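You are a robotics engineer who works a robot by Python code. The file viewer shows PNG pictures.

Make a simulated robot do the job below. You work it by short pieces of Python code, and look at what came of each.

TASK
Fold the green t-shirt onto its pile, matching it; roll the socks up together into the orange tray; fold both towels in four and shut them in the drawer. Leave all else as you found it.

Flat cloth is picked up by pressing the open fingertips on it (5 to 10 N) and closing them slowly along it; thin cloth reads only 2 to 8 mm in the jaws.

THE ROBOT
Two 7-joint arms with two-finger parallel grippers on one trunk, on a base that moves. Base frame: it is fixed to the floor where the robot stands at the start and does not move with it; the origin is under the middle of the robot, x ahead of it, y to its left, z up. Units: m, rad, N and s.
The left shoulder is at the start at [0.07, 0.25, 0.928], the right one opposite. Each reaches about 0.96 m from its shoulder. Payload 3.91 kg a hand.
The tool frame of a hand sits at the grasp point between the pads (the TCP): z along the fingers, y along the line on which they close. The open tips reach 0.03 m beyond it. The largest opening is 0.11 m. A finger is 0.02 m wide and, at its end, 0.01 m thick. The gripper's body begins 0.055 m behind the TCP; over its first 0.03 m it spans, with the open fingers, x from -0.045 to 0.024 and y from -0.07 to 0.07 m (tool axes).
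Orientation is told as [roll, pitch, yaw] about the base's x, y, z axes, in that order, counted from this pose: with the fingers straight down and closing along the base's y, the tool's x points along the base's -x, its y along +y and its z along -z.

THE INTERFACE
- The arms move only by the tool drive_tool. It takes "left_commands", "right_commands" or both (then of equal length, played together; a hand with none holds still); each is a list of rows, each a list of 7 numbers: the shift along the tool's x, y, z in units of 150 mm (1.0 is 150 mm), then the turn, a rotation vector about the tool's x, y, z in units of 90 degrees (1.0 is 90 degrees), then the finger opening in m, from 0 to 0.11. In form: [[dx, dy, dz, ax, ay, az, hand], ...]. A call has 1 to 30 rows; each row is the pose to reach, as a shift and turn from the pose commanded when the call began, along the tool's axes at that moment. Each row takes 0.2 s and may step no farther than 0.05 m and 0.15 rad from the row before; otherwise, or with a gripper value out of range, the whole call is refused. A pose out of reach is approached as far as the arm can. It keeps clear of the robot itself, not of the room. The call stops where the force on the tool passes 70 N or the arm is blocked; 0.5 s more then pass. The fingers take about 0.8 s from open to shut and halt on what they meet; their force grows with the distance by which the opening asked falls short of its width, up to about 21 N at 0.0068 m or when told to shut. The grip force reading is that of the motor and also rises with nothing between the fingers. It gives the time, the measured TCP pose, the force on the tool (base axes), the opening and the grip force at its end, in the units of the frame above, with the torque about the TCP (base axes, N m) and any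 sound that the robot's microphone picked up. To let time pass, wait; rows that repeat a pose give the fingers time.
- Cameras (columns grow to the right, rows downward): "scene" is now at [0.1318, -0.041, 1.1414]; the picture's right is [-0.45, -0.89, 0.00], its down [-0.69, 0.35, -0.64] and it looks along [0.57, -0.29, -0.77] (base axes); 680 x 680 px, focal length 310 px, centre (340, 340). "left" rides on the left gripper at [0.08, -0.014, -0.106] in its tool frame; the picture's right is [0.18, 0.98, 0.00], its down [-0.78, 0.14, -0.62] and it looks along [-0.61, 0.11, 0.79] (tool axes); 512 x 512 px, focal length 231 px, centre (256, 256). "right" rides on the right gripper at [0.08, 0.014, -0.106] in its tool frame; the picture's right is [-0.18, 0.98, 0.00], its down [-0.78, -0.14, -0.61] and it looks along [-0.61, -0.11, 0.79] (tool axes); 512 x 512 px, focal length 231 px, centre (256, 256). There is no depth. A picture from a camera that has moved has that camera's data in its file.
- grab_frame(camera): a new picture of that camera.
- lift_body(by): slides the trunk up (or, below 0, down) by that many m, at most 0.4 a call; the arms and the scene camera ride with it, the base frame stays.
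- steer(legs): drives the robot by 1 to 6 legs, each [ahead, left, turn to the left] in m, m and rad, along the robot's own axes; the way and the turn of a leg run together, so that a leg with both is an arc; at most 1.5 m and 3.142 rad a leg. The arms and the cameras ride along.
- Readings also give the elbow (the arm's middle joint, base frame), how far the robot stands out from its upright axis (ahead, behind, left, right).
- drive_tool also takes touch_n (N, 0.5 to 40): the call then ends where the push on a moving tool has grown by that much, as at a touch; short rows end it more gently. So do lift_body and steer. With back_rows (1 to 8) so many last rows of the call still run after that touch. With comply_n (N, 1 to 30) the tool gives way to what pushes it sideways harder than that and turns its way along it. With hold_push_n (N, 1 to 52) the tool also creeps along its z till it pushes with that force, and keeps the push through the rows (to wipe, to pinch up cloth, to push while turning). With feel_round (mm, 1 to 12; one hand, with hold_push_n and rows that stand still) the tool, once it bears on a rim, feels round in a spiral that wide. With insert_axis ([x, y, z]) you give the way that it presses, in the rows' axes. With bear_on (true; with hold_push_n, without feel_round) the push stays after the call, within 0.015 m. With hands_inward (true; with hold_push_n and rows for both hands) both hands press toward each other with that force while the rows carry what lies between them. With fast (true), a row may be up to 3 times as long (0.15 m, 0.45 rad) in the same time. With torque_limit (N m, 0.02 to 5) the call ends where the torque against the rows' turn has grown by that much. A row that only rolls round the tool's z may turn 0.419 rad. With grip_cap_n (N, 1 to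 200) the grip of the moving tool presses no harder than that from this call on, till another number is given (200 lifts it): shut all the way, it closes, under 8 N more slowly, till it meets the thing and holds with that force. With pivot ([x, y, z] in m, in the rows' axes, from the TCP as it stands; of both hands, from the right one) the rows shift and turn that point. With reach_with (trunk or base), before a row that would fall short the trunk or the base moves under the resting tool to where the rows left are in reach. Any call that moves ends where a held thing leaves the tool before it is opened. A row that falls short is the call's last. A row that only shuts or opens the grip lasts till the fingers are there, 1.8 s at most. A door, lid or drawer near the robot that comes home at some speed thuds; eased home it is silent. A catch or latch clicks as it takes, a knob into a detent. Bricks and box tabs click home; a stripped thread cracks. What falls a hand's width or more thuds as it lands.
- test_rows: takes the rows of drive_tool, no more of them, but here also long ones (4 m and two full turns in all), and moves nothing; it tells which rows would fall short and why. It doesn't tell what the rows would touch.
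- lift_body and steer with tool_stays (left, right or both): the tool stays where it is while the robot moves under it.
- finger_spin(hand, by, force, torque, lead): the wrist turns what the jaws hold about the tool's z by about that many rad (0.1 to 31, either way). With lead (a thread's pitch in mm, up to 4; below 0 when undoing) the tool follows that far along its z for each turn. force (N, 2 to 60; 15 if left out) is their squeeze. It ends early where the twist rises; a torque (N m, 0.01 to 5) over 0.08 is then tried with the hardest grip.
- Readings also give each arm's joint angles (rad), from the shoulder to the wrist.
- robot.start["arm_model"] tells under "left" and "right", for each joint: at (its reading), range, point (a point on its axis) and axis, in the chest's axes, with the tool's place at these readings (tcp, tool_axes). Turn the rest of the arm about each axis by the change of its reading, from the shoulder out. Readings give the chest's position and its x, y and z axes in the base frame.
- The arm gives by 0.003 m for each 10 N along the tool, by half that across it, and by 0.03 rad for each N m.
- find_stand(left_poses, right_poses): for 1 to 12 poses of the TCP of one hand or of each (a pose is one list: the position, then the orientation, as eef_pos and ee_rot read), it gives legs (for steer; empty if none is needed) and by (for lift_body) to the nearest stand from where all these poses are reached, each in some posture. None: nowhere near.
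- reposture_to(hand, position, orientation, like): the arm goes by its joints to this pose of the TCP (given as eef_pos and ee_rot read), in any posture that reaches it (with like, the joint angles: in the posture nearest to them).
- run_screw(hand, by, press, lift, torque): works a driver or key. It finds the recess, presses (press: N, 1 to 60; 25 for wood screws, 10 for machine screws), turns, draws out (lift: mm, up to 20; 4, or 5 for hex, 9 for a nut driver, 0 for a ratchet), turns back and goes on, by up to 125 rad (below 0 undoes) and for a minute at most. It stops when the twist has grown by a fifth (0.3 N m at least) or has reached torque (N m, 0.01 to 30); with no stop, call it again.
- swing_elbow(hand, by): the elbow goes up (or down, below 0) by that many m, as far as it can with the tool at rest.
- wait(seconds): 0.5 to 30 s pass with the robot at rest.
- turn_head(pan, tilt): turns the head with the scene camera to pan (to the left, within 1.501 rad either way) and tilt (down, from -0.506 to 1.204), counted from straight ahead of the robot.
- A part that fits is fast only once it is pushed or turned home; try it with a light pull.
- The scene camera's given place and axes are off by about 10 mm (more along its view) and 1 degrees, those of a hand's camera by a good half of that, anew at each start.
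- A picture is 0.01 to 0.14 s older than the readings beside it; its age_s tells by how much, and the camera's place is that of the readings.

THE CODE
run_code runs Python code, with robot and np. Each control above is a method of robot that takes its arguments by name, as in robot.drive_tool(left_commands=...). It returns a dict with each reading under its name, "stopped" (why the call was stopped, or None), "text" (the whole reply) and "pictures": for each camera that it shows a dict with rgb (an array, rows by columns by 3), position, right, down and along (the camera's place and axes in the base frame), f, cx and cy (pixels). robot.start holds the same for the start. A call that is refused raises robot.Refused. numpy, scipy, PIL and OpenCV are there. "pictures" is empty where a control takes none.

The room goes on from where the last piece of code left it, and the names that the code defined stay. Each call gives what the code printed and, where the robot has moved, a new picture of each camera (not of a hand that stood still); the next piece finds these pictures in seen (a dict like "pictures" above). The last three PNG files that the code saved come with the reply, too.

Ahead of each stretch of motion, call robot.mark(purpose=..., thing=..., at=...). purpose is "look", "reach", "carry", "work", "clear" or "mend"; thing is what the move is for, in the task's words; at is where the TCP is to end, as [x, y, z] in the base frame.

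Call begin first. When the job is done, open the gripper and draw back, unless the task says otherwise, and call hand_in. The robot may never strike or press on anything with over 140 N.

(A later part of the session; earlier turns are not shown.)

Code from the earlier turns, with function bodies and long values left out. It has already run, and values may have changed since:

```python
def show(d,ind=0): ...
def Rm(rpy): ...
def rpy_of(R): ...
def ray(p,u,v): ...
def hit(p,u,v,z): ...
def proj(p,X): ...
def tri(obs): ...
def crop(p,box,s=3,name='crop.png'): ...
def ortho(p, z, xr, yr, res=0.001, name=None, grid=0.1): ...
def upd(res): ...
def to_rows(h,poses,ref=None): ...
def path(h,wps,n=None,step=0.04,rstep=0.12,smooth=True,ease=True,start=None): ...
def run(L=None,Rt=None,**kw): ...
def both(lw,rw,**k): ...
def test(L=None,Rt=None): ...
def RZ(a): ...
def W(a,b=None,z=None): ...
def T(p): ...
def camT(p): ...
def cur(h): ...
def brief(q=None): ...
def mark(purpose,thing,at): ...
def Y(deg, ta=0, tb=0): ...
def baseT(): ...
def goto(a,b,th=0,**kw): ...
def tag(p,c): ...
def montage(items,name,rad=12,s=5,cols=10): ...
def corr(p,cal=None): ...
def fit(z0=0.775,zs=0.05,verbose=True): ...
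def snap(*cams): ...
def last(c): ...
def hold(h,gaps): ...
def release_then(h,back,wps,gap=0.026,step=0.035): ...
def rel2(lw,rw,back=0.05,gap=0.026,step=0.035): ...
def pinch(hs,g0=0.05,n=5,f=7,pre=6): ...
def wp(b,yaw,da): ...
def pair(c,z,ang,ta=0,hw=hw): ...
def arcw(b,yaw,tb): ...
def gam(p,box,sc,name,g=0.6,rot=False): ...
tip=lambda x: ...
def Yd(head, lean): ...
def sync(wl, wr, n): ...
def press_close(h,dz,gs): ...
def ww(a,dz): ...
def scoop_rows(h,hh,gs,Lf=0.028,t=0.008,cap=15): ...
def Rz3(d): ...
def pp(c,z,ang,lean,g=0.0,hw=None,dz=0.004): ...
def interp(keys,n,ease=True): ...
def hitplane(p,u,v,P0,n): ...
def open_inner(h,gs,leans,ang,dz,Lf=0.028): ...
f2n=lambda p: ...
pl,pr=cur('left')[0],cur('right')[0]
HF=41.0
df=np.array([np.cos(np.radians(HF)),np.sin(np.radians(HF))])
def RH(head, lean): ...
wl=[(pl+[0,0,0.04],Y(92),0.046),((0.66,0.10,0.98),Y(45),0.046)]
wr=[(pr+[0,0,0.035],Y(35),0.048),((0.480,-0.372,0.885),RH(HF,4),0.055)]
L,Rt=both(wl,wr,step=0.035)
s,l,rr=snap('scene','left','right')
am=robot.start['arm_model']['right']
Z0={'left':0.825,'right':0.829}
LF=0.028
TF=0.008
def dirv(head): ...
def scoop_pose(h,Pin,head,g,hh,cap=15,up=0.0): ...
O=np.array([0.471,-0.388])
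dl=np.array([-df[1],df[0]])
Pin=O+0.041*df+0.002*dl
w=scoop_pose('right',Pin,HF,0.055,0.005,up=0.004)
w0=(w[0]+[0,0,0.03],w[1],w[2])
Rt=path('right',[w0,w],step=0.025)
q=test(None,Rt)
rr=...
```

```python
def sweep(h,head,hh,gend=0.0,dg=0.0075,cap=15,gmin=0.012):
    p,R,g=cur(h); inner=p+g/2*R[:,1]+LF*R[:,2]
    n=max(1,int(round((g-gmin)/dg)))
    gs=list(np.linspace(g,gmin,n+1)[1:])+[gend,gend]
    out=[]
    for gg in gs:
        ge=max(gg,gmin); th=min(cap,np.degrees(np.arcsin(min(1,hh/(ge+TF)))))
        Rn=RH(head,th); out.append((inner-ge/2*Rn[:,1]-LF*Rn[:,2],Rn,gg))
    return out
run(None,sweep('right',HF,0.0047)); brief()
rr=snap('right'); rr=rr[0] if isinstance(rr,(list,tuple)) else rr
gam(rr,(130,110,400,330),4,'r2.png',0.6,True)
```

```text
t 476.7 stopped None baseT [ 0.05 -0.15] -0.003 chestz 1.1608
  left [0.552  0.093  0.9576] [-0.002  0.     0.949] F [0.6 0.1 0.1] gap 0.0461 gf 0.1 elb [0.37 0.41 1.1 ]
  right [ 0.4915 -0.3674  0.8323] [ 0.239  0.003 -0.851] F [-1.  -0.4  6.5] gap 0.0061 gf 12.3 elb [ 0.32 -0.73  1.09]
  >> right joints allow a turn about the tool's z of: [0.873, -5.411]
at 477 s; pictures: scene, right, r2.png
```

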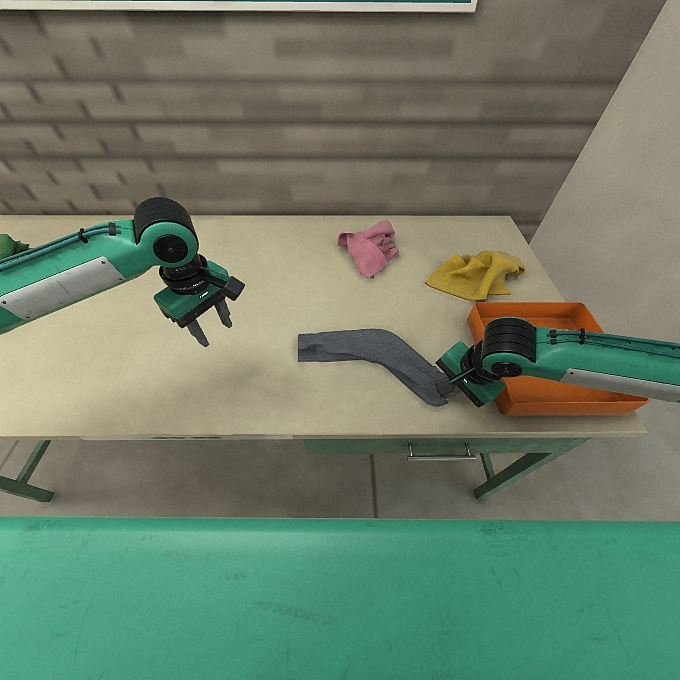

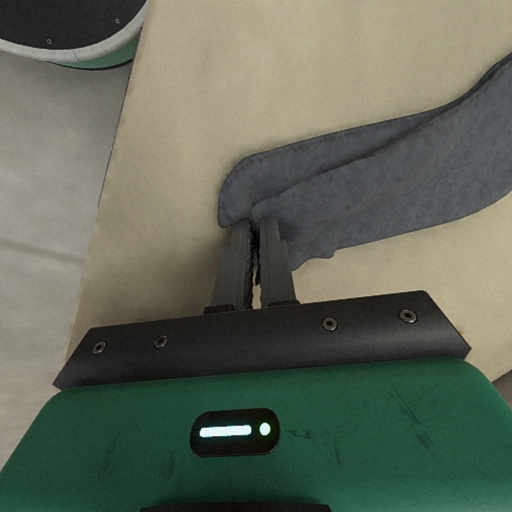

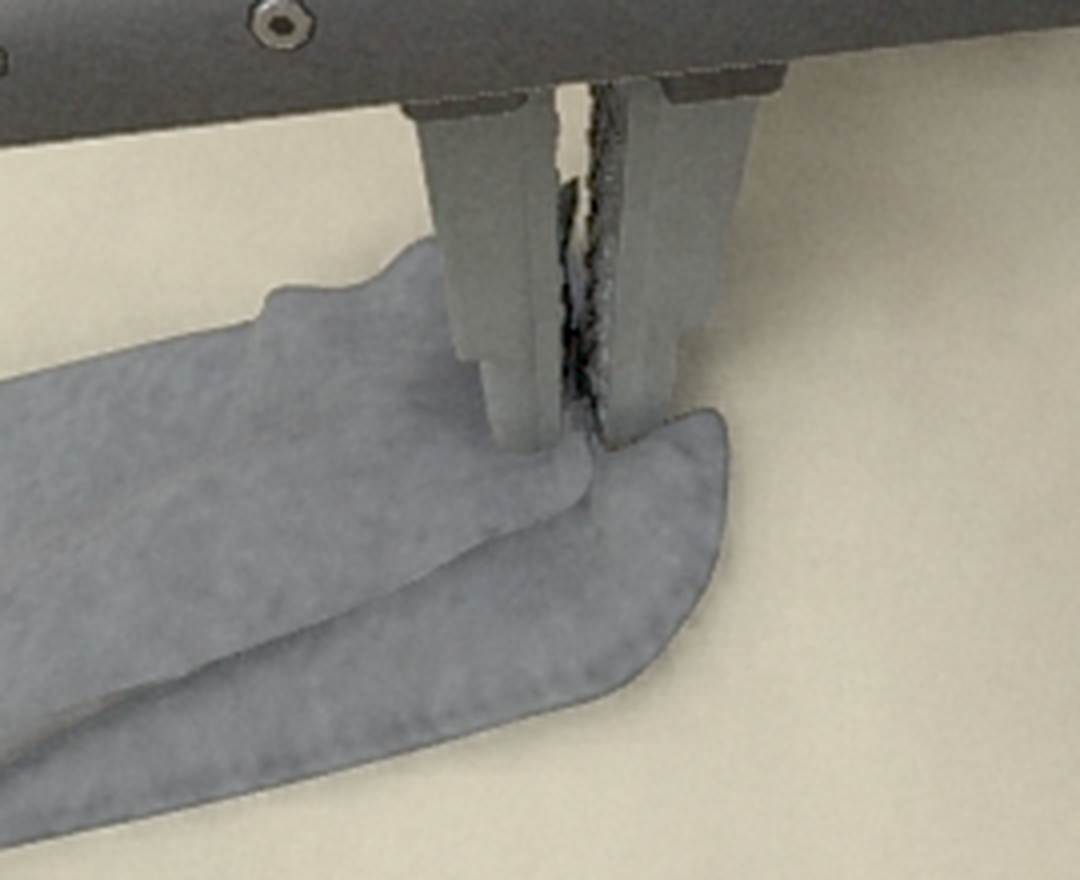

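```python
mark('work','socks, first half turn of the roll',(0.56,-0.31,0.84))
def flip_rows(h,keys,n):
    # keys: (t, tipa, tipb, height above table, head, lean)
    K=interp(keys,n); out=[]
    for k in K:
        Rn=RH(k[3],k[4]); tp=np.array([k[0],k[1],Z0[h]-LF+k[2]])
        out.append((tp-LF*Rn[:,2],Rn,0.0))
    return out
def tipnow(h):
    p,R,g=cur(h); t=p+LF*R[:,2]; return t[:2], t[2]-(Z0[h]-LF)
t0,h0=tipnow('right'); print(t0,h0)
P=lambda d,lat=0: tuple(t0+d*df+lat*dl)
Rt=flip_rows('right',[(0,*P(0),h0,HF,14),(0.3,*P(0.012),0.032,HF,-3),(0.65,*P(0.045,0.002),0.04,HF,-26),(1,*P(0.078,0.004),0.02,HF,-45)],12)
q=test(None,Rt)
if 'every row' in q['text']:
    run(None,Rt); brief()
    s,rr=snap('scene','right')
    gam(rr,(130,80,400,330),4,'r2.png',0.6,True)
    gam(s,(280,290,500,450),4,'s2.png',0.7)
```

```text
[ 0.49640906 -0.36291942] 0.004096017048825451
every row is in reach
t 480.2 stopped None baseT [ 0.05 -0.15] -0.003 chestz 1.1589
  left [0.5523 0.094  0.957 ] [-0.002  0.002  0.949] F [1.  0.3 0.3] gap 0.0461 gf 0.0 elb [0.37 0.41 1.09]
  right [ 0.5676 -0.2968  0.8374] [-0.782 -0.003 -0.863] F [ 0.8 -0.6  0.4] gap 0.0047 gf 20.4 elb [ 0.5  -0.5   1.14]
  >> right joints allow a turn about the tool's z of: [1.047, -4.887]
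at 480 s; pictures: scene, right, r2.png, s2.png
```

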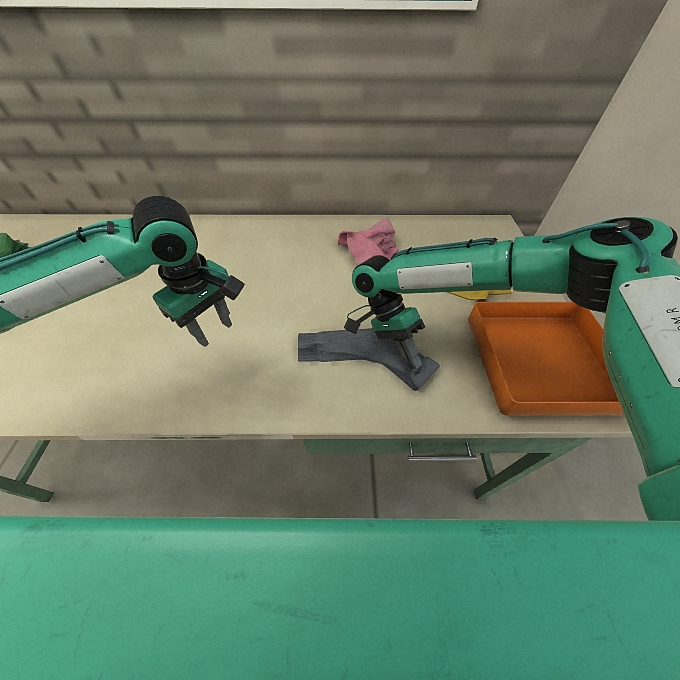

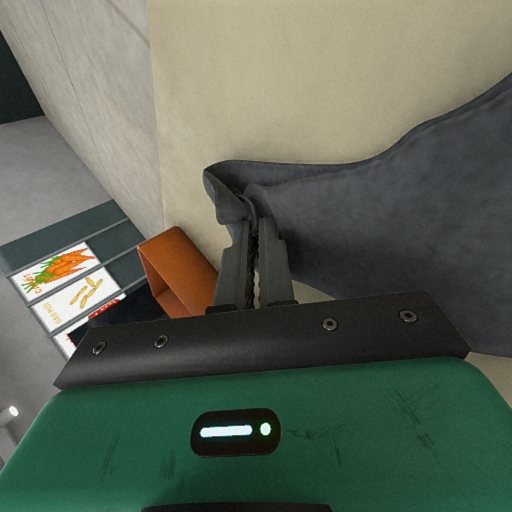

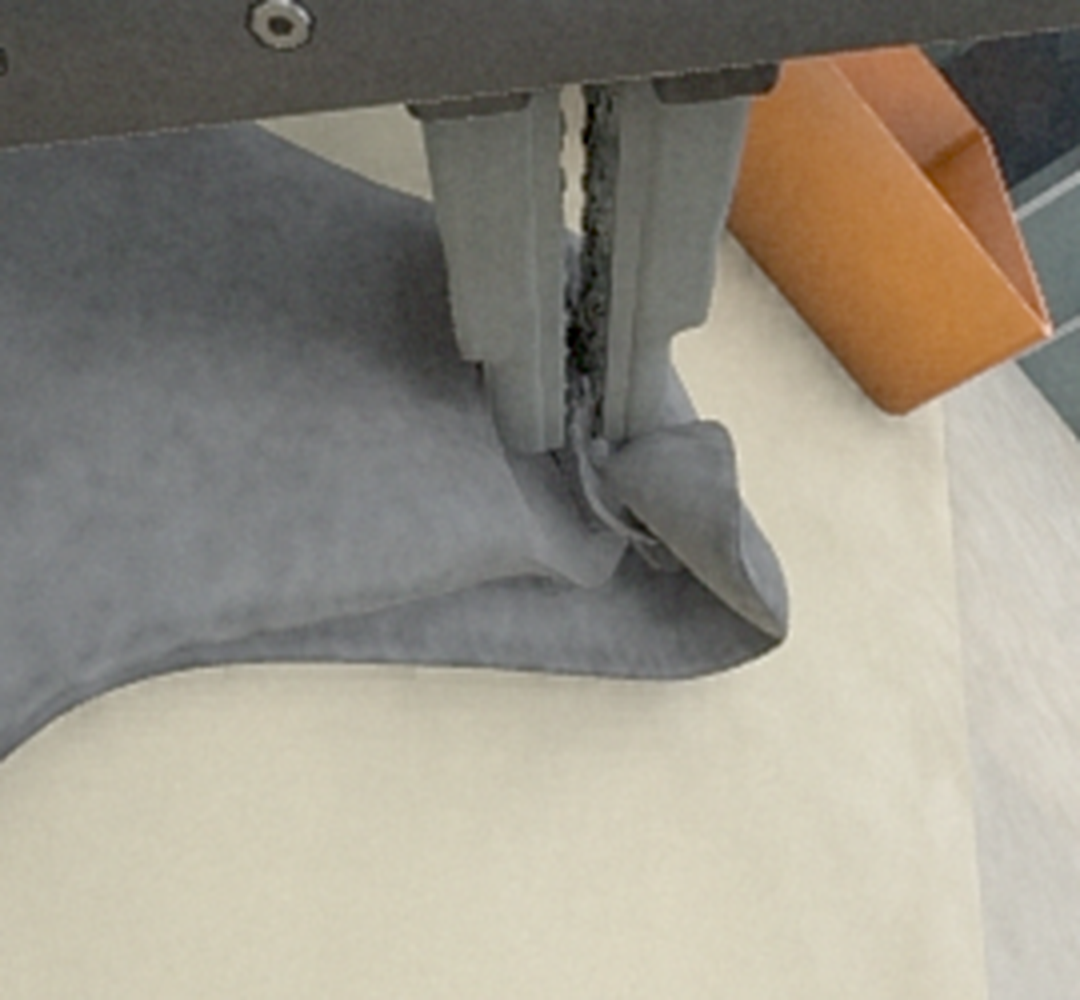

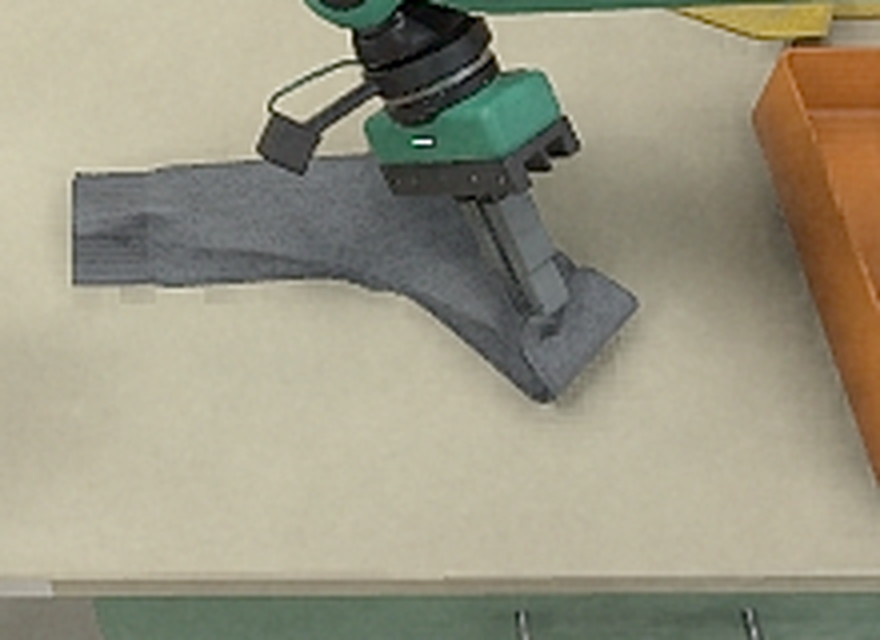

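```python
def release_rows(h,head,lean,adv=0.0,down=0.0,g1=0.026,back=0.045):
    p,R,g=cur(h); d=dirv(head)
    Rn=RH(head,lean)
    tp=p+LF*R[:,2]+adv*d-[0,0,down]
    rows=[]
    if adv or down:
        rows.append((p+0.5*(adv*d-[0,0,down]),R,0.0))
        rows.append((tp-LF*Rn[:,2],Rn,0.0))
    low=tp+g/2*Rn[:,1]
    for gg in (0.5*(g+g1),g1):
        rows.append((low-gg/2*Rn[:,1]-LF*Rn[:,2],Rn,gg))
    p1=rows[-1][0]
    for f in (0.3,0.65,1.0):
        rows.append((p1-f*back*Rn[:,2],Rn,g1))
    return rows
Rt=release_rows('right',HF,-48,adv=0.010,down=0.003)
run(None,Rt); brief()
s,rr=snap('scene','right')
gam(rr,(130,80,400,330),4,'r2.png',0.6,True)
gam(s,(280,290,500,450),4,'s2.png',0.7)
```

```text
t 482.1 stopped None baseT [ 0.05 -0.15] -0.003 chestz 1.1626
  left [0.5521 0.0943 0.9568] [-0.002  0.002  0.949] F [0.6 0.4 0.2] gap 0.0461 gf 0.0 elb [0.37 0.41 1.1 ]
  right [ 0.5958 -0.2712  0.8714] [-0.838  0.    -0.856] F [ 0.7 -0.5  0. ] gap 0.0259 gf 0.1 elb [ 0.51 -0.45  1.17]
  >> right joints allow a turn about the tool's z of: [1.222, -4.887]
at 482 s; pictures: scene, right, r2.png, s2.png
```

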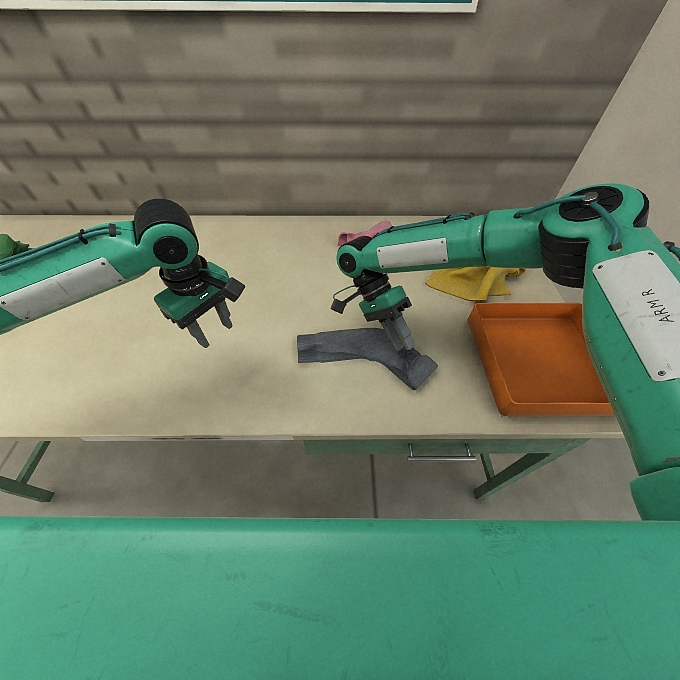

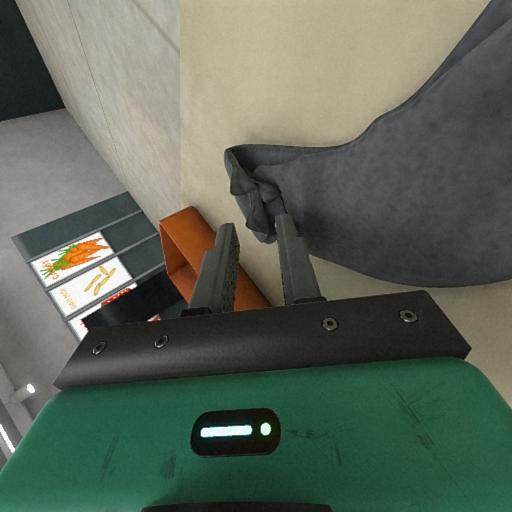

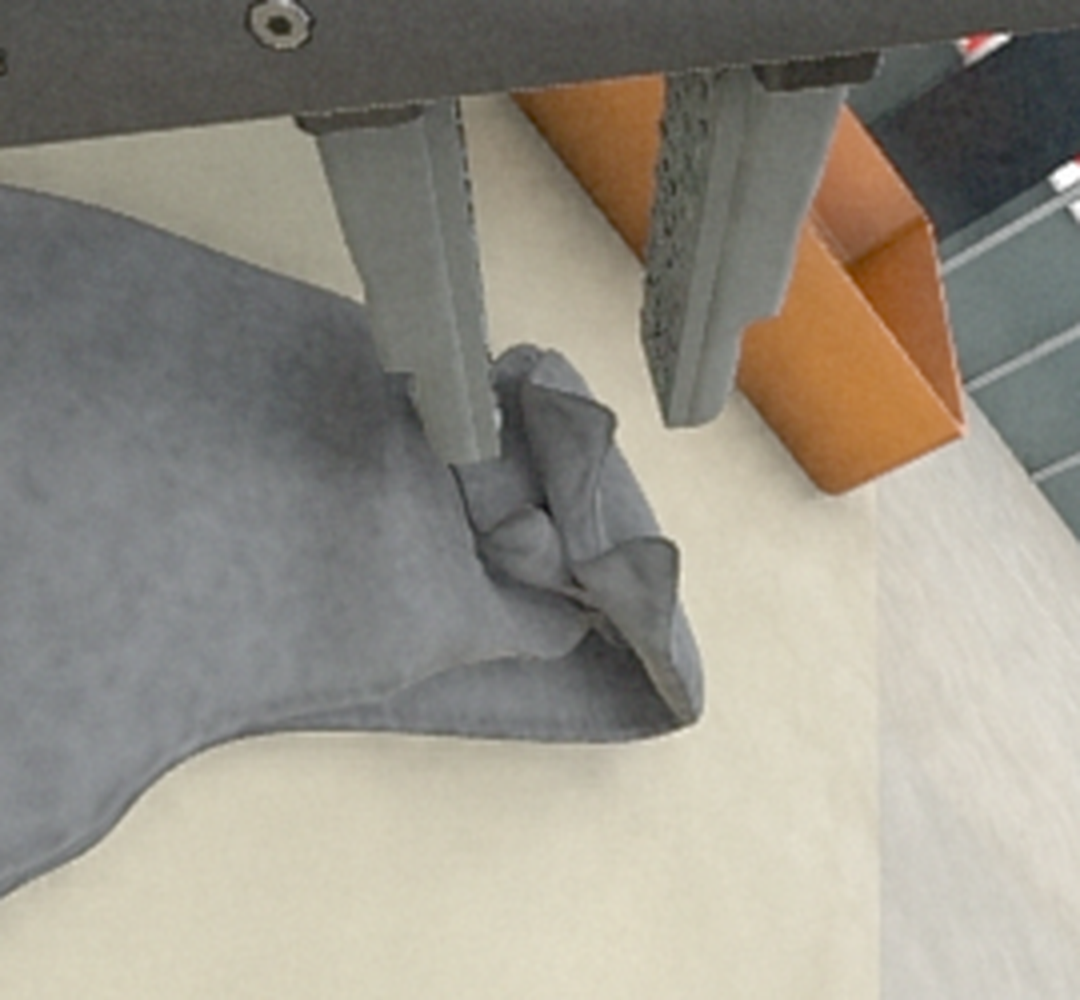

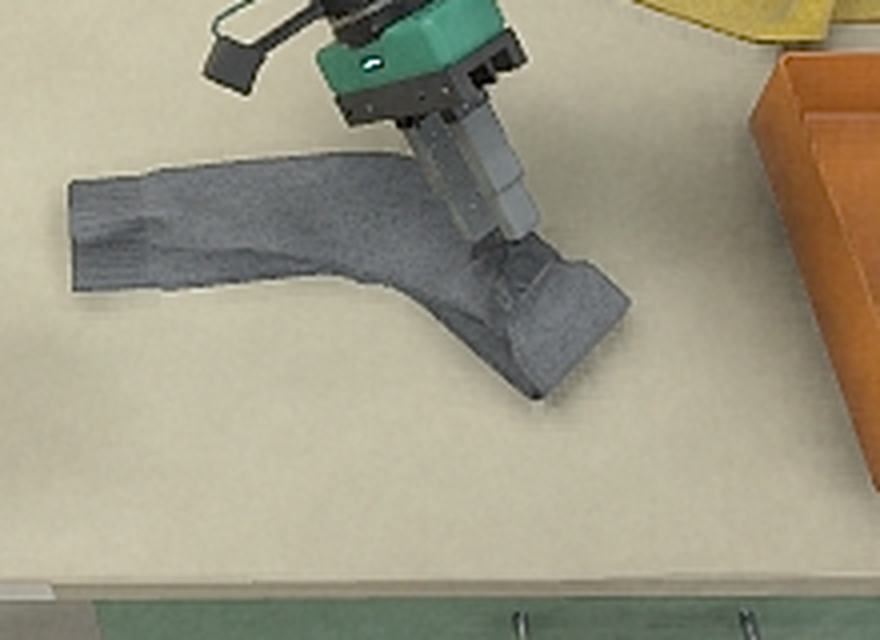

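```python
A1=tri([(s,414.6,389.5),(rr,226,150)]); print(A1)
for nm,(u,v),z in [('inner apex',(414.6,389.5),0.815),('outer apex',(437.6,365.5),0.815),('tip lower',(406.5,373),0.83),('tip lower2',(420,355),0.83),('tip upper',(404,357),0.82)]:
    X=hit(s,u,v,z); print(nm,np.round(X,3),'s',round(np.dot(X[:2]-O,df),3),'lat',round(np.dot(X[:2]-O,dl),3))
ortho(s,0.815,(0.45,0.72),(-0.42,-0.02),0.0004,'o.png',0.02)
```

```text
(array([ 0.49854169, -0.30173229,  0.81666345]), [array([ 0.6, -0.6]), array([ 0.5, -2.4])])
inner apex [ 0.498 -0.301  0.815] s 0.078 lat 0.048
outer apex [ 0.559 -0.361  0.815] s 0.084 lat -0.037
tip lower [ 0.529 -0.285  0.83 ] s 0.112 lat 0.039
tip lower2 [ 0.577 -0.321  0.83 ] s 0.123 lat -0.019
tip upper [ 0.578 -0.287  0.82 ] s 0.147 lat 0.006
at 482 s; pictures: o.png
```

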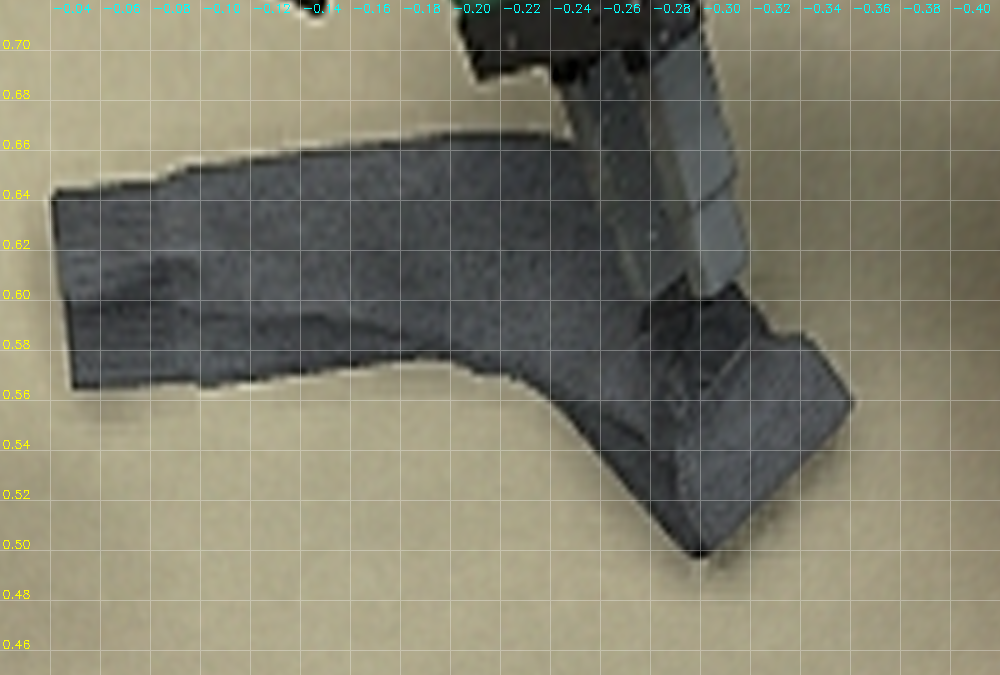

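```python
mark('work','socks, second half turn of the roll',(0.535,-0.325,0.835))
H2=45.0; d2=dirv(H2)[:2]
Am=np.array([0.530,-0.332])
Pin=Am+0.029*d2
w=scoop_pose('right',Pin,H2,0.052,0.008,up=0.003)
p,R,g=cur('right')
Rt=path('right',[(np.r_[0.565,-0.298,0.885],RH(43,-20),0.045),(w[0]+[0,0,0.038],w[1],w[2]),w],step=0.03)
q=test(None,Rt)
if 'every row' in q['text']:
    run(None,Rt)
    r=run(None,hold('right',[0.052]*4),hold_push_n=7); brief(); print(r['right_ft_torque'])
    s,rr=snap('scene','right')
    gam(rr,(130,110,400,330),4,'r2.png',0.6,True)
```

```text
every row is in reach
t 486.2 stopped None baseT [ 0.05 -0.15] -0.003 chestz 1.1609
  left [0.5519 0.0933 0.9572] [-0.002  0.002  0.949] F [0.5 0.2 0.4] gap 0.0461 gf 0.0 elb [0.37 0.41 1.1 ]
  right [ 0.5298 -0.3331  0.8354] [ 0.136  0.003 -0.781] F [-0.3  0.1  5.3] gap 0.0518 gf 0.2 elb [ 0.4  -0.67  1.18]
  >> right joints allow a turn about the tool's z of: [0.873, -5.236]
[0.05, -0.1, -0.01]
at 486 s; pictures: scene, right, r2.png
```

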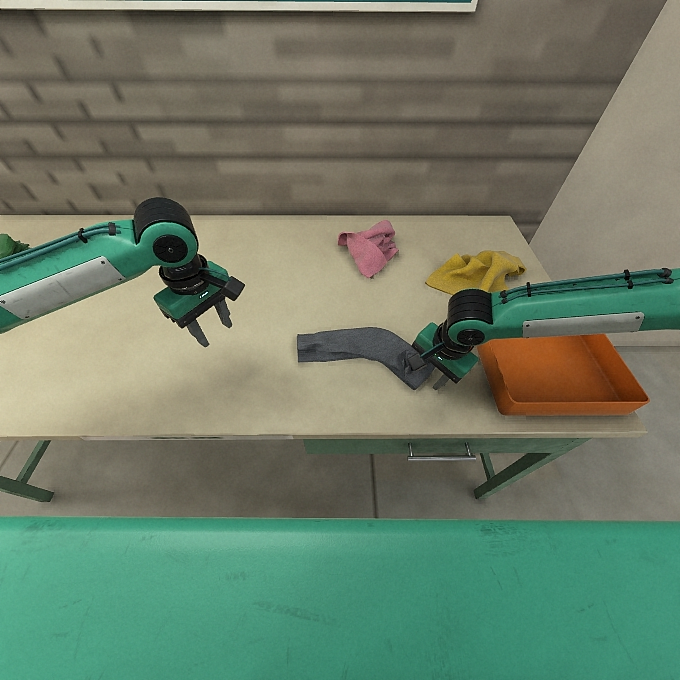

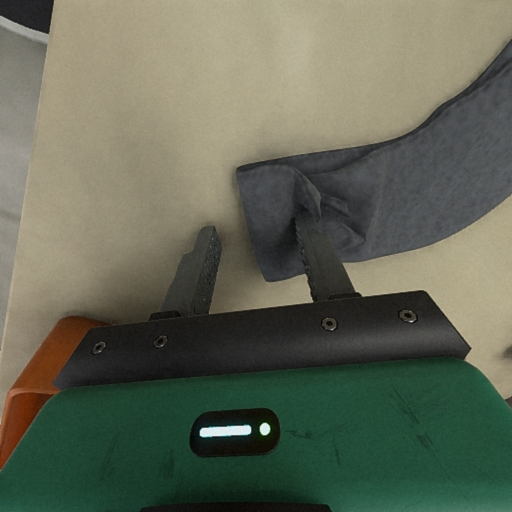

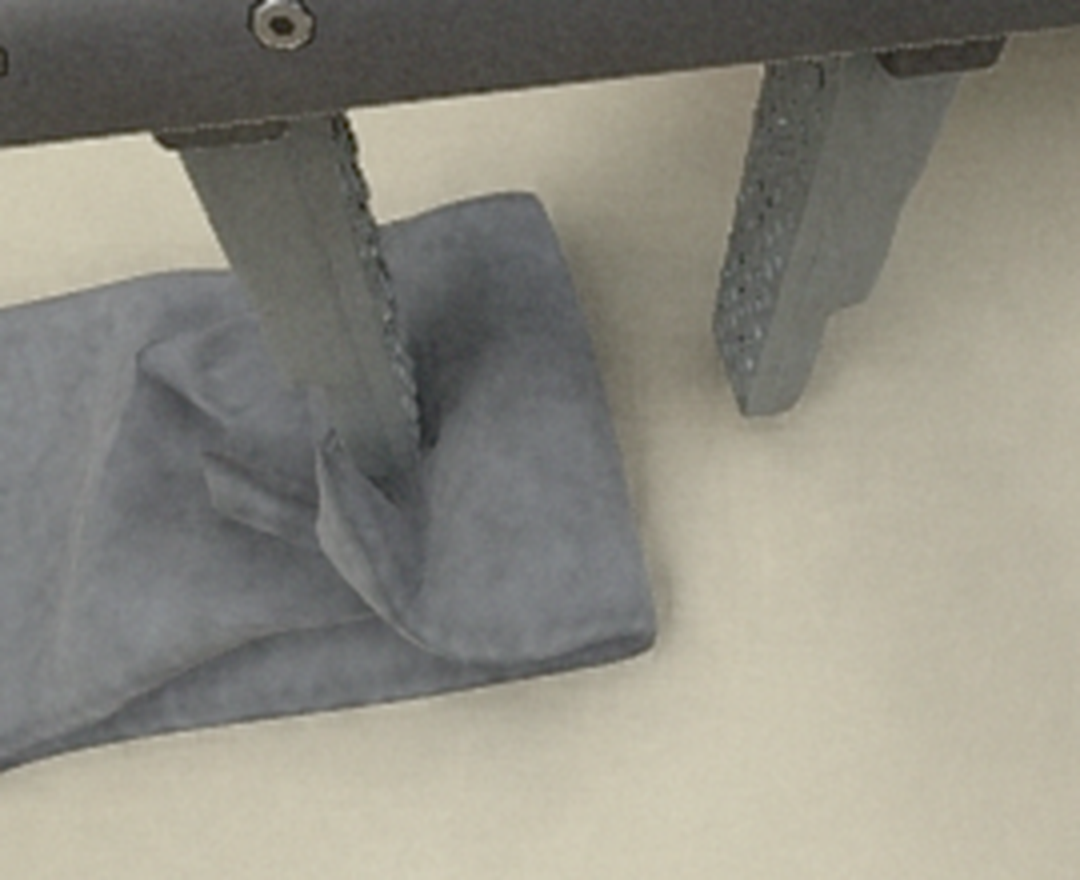

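```python
run(None,sweep('right',H2,0.008)); brief()
rr=snap('right'); rr=rr[0] if isinstance(rr,(list,tuple)) else rr
gam(rr,(130,110,400,330),4,'r1.png',0.6,True)
t0,h0=tipnow('right'); print(t0,h0,cur('right')[2])
if cur('right')[2]>0.004:
    dd=dirv(52)[:2]
    P=lambda d: tuple(t0+d*dd)
    Rt=flip_rows('right',[(0,*P(0),h0,H2,15),(0.3,*P(0.010),0.035,47,-3),(0.65,*P(0.040),0.042,53,-27),(1,*P(0.070),0.022,58,-48)],12)
    q=test(None,Rt)
    if 'every row' in q['text']:
        run(None,Rt); brief()
        s,rr=snap('scene','right')
        gam(rr,(130,80,400,330),4,'r2.png',0.6,True)
        gam(s,(280,290,500,450),4,'s2.png',0.7)
```

```text
t 488.2 stopped None baseT [ 0.05 -0.15] -0.003 chestz 1.1608
  left [0.5519 0.0934 0.9572] [-0.002  0.002  0.949] F [0.5 0.2 0.3] gap 0.0461 gf 0.1 elb [0.37 0.41 1.1 ]
  right [ 0.5413 -0.3218  0.8371] [ 0.26   0.002 -0.782] F [-1.6  0.5  5.8] gap 0.0068 gf 13.5 elb [ 0.4  -0.68  1.17]
  >> right joints allow a turn about the tool's z of: [0.873, -5.411]
[ 0.5463793  -0.31664378] 0.009041134730054412 0.0068
every row is in reach
t 491.7 stopped None baseT [ 0.05 -0.15] -0.003 chestz 1.1602
  left [0.5521 0.0941 0.9571] [-0.002  0.002  0.949] F [ 0.8  0.7 -0.2] gap 0.0461 gf 0.0 elb [0.37 0.41 1.1 ]
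  right [ 0.6016 -0.2433  0.8396] [-0.839 -0.002 -0.563] F [ 0.4 -1.   0.8] gap 0.0054 gf 21.1 elb [ 0.52 -0.4   1.16]
  >> right joints allow a turn about the tool's z of: [1.396, -4.712]
at 492 s; pictures: scene, right, r1.png, r2.png, s2.png
```

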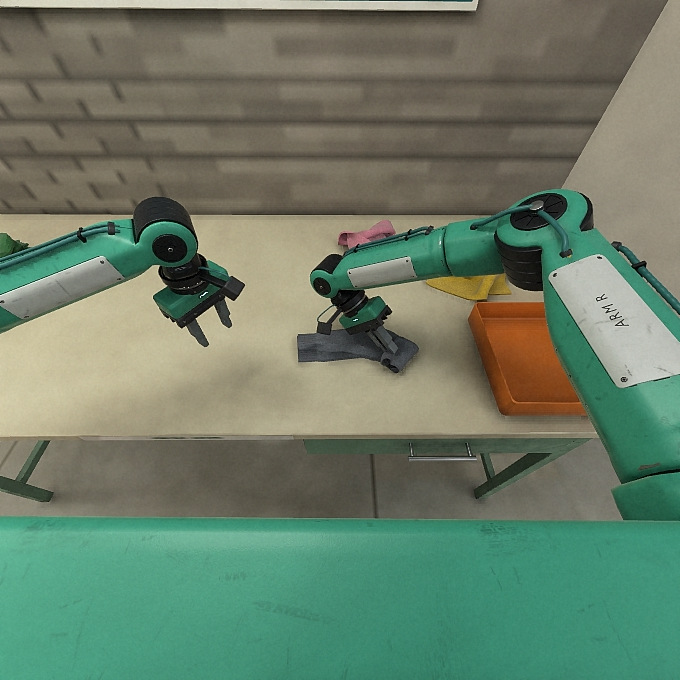

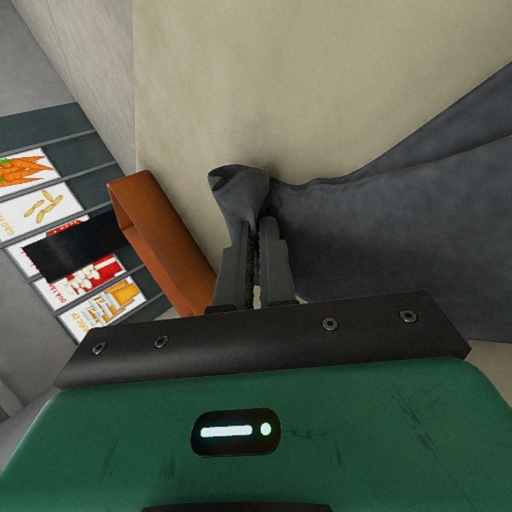

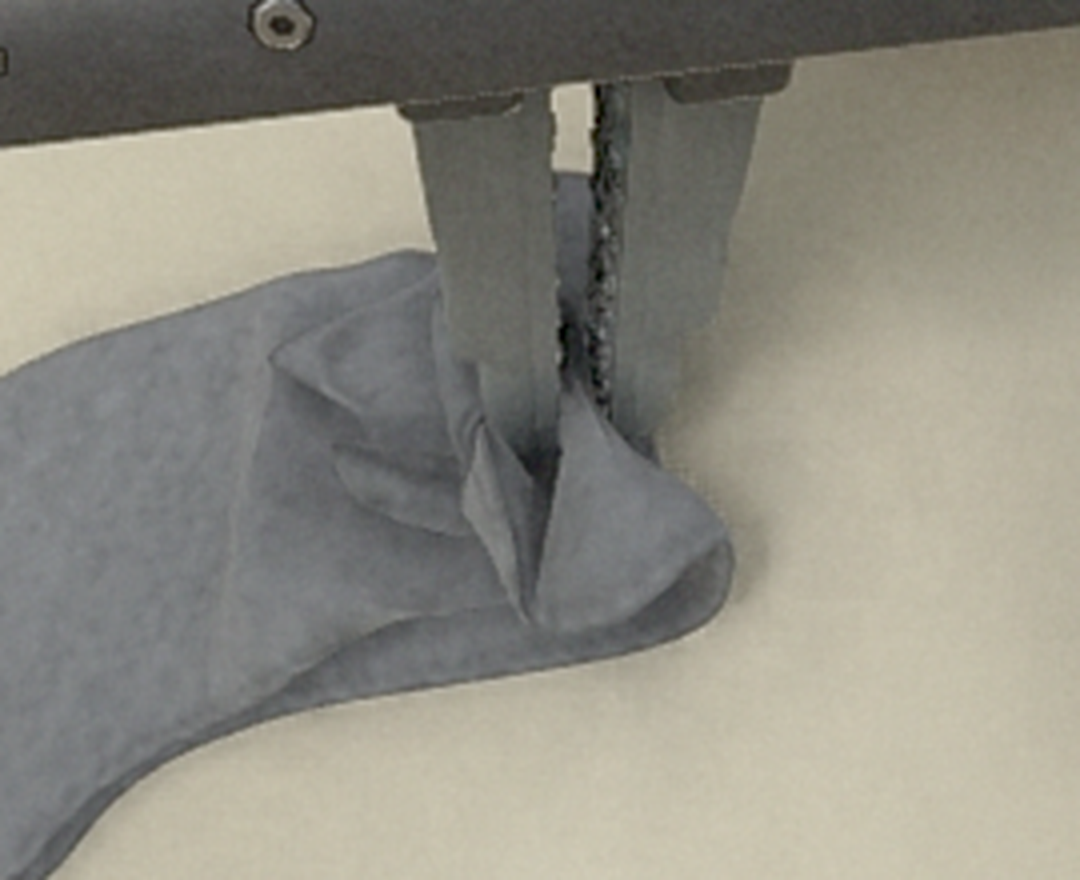

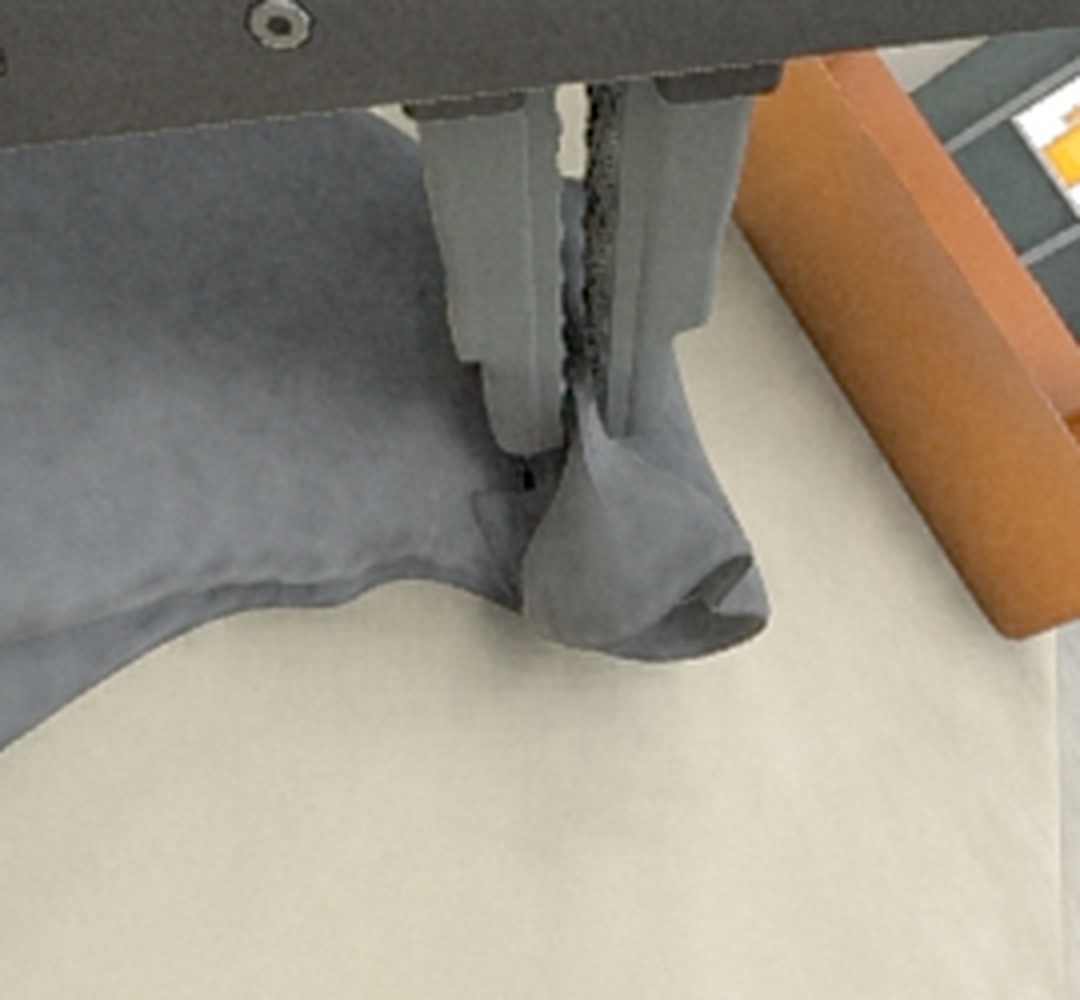

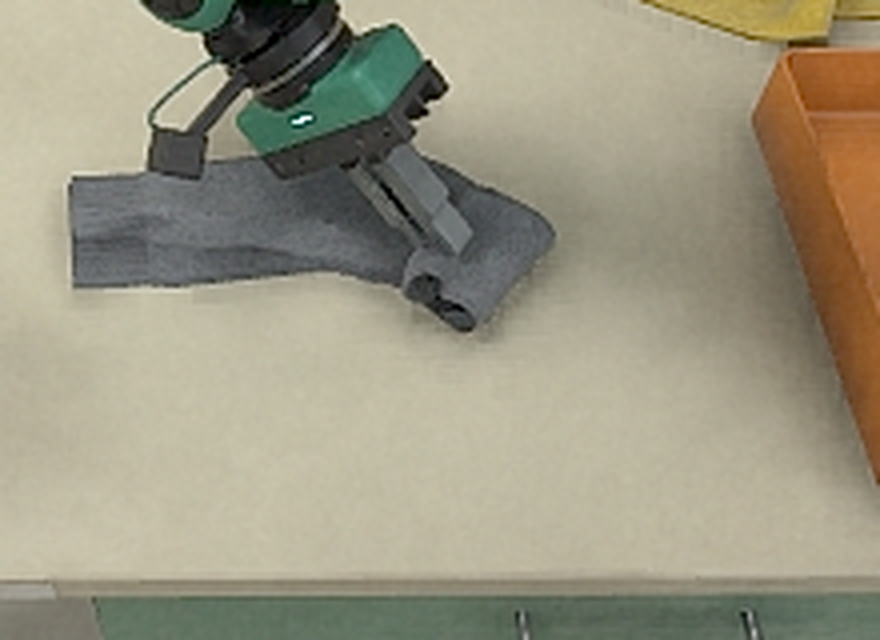

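```python
Rt=release_rows('right',58,-48,adv=0.004,down=0.003)
run(None,Rt); brief()
s,rr=snap('scene','right')
gam(rr,(130,80,400,330),4,'r2.png',0.6,True)
gam(s,(280,290,500,450),4,'s2.png',0.7)
ortho(s,0.82,(0.45,0.72),(-0.42,-0.02),0.0004,'o.png',0.02)
```

```text
t 493.6 stopped None baseT [ 0.05 -0.15] -0.003 chestz 1.1602
  left [0.5522 0.0939 0.9571] [-0.002  0.002  0.949] F [0.7 0.2 0.2] gap 0.0461 gf 0.0 elb [0.37 0.41 1.1 ]
  right [ 0.6171 -0.2177  0.874 ] [-0.843  0.    -0.556] F [ 0.3 -0.6  0.2] gap 0.0256 gf 0.0 elb [ 0.52 -0.38  1.17]
  >> right joints allow a turn about the tool's z of: [1.396, -4.538]
at 494 s; pictures: scene, right, r2.png, s2.png, o.png
```

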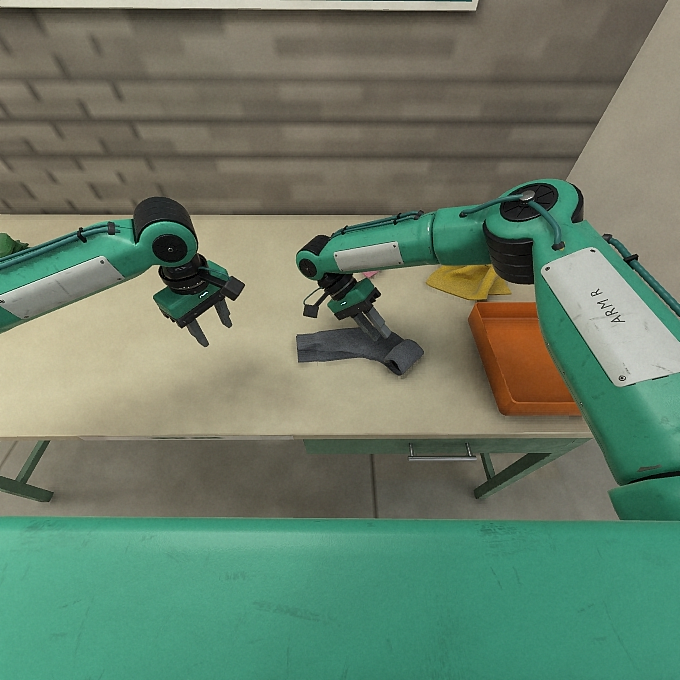

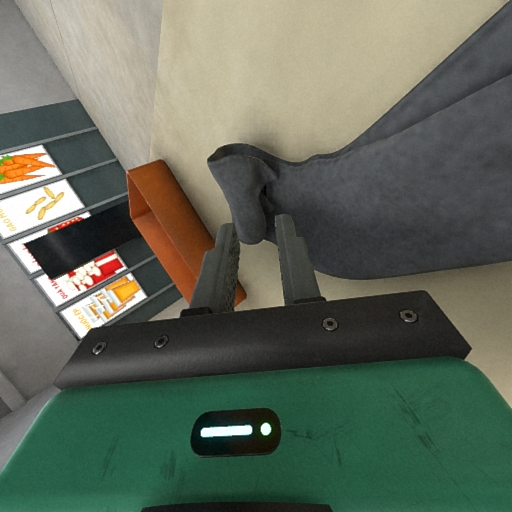

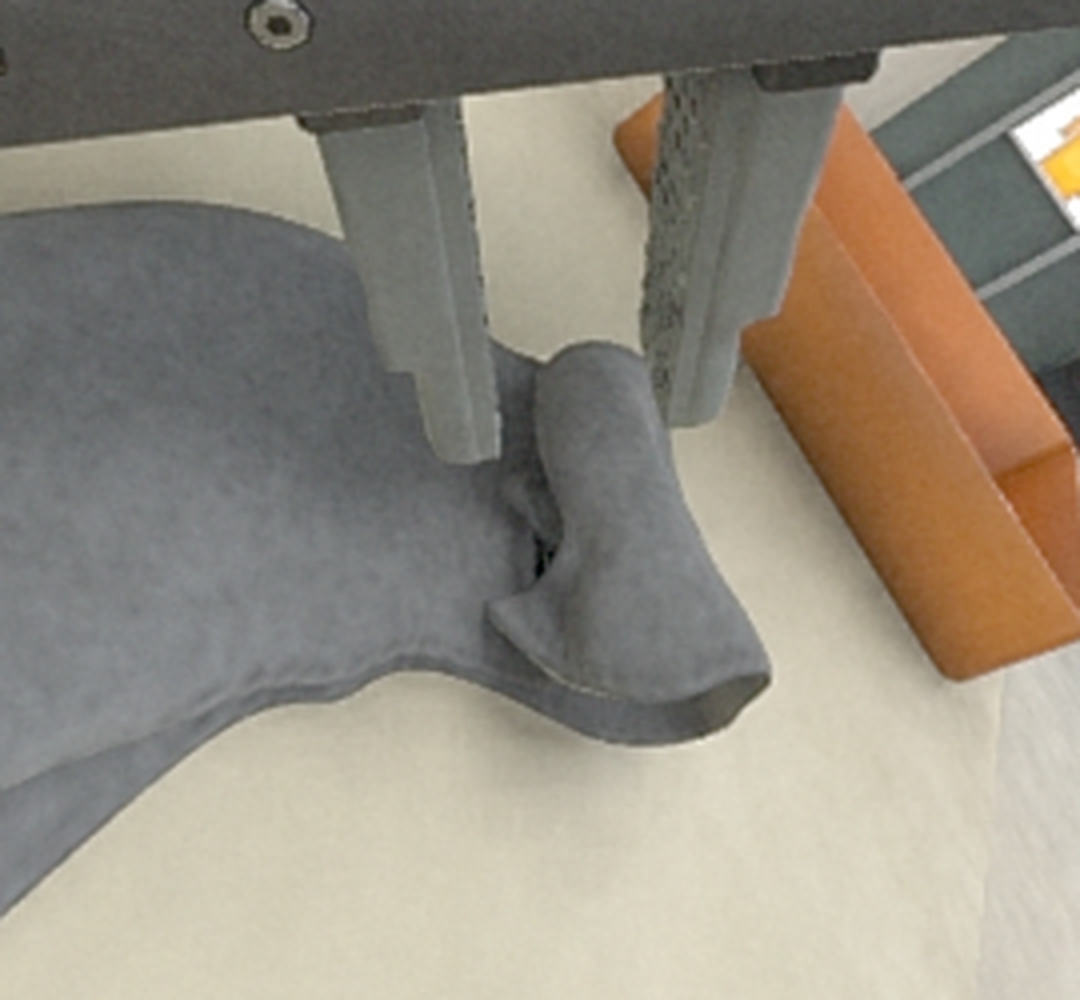

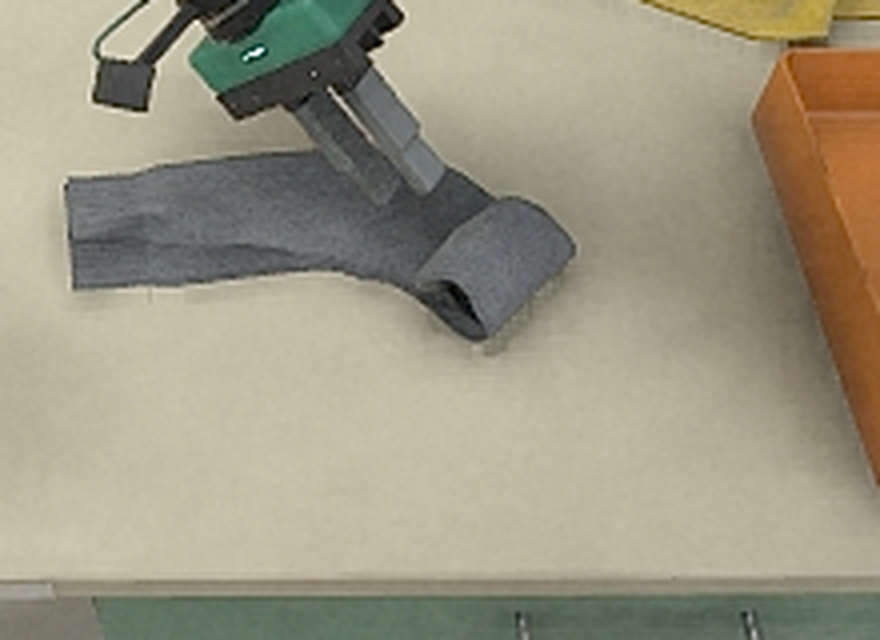

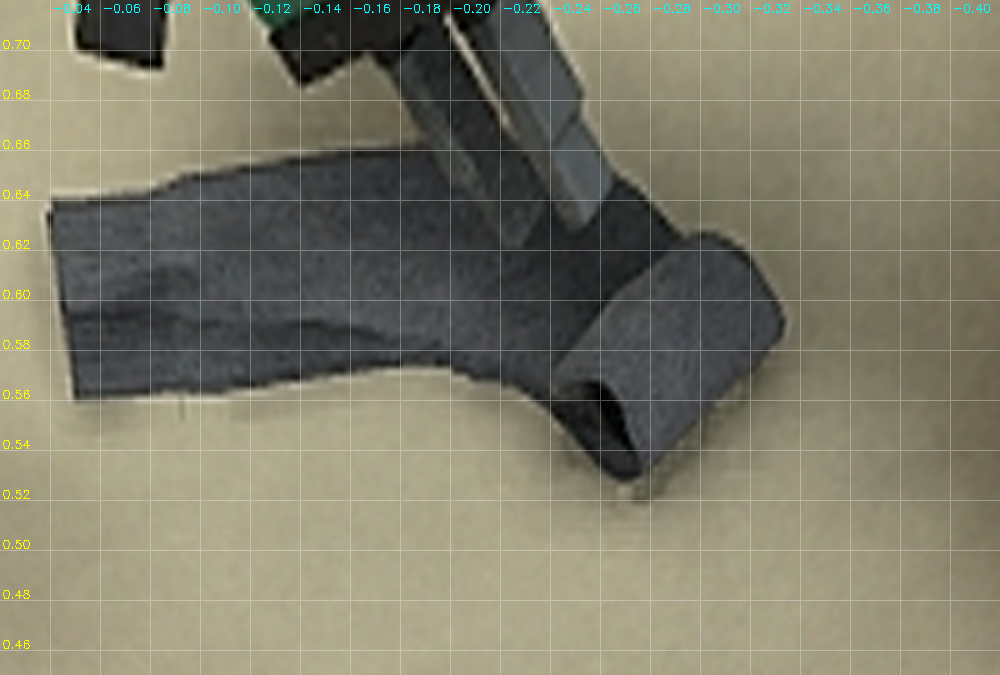

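```python
def stroke_grip(Am,H,bite,g0,hh,lift=0.05,via=None,f=7):
    d=dirv(H)[:2]; Pin=np.array(Am)+bite*d
    w=scoop_pose('right',Pin,H,g0,hh,up=0.003)
    p,R,g=cur('right')
    mid=(0.5*(p+w[0])*[1,1,0]+[0,0,max(p[2],w[0][2]+lift)+0.008],RH(H,-18),g0)
    Rt=path('right',[mid,(w[0]+[0,0,lift],w[1],w[2]),w],step=0.03)
    q=test(None,Rt)
    assert 'every row' in q['text']
    run(None,Rt)
    r=run(None,hold('right',[g0]*4),hold_push_n=f); brief(); print(r['right_ft_torque'])
def look(n=''):
    global s,rr
    s,rr=snap('scene','right')
    gam(rr,(130,80,400,330),4,'r2%s.png'%n,0.6,True)
mark('work','socks, third half turn of the roll',(0.567,-0.297,0.84))
stroke_grip((0.560,-0.304),46,0.036,0.056,0.010)
look('a')
run(None,sweep('right',46,0.010,cap=20)); brief()
look('b')
```

```text
every row is in reach
t 497.4 stopped None baseT [ 0.05 -0.15] -0.003 chestz 1.16
  left [0.5522 0.0936 0.9572] [-0.002  0.002  0.949] F [0.4 0.6 0.2] gap 0.0461 gf 0.0 elb [0.37 0.41 1.1 ]
  right [ 0.563  -0.3007  0.8358] [ 0.166  0.    -0.774] F [0.2 0.3 4.7] gap 0.0569 gf 0.5 elb [ 0.43 -0.64  1.18]
  >> right joints allow a turn about the tool's z of: [0.873, -5.061]
[0.06, -0.07, -0.02]
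t 499.6 stopped stopped in row 6 (right hand): the held thing left the tool; the commanded pose is now the measured one baseT [ 0.05 -0.15] -0.003 chestz 1.1599
  left [0.5524 0.0934 0.9572] [-0.002  0.002  0.949] F [0.5 0.3 0.2] gap 0.0461 gf 0.1 elb [0.37 0.41 1.1 ]
  right [ 0.5741 -0.2882  0.8377] [ 0.342  0.002 -0.767] F [-0.8 -0.1  3.4] gap 0.0097 gf 15.0 elb [ 0.42 -0.66  1.16]
  >> right joints allow a turn about the tool's z of: [0.873, -5.411]
  >> stopped in row 6 (right hand): the held thing left the tool; the commanded pose is now the measured one
at 500 s; pictures: scene, right, r2a.png, r2b.png
```

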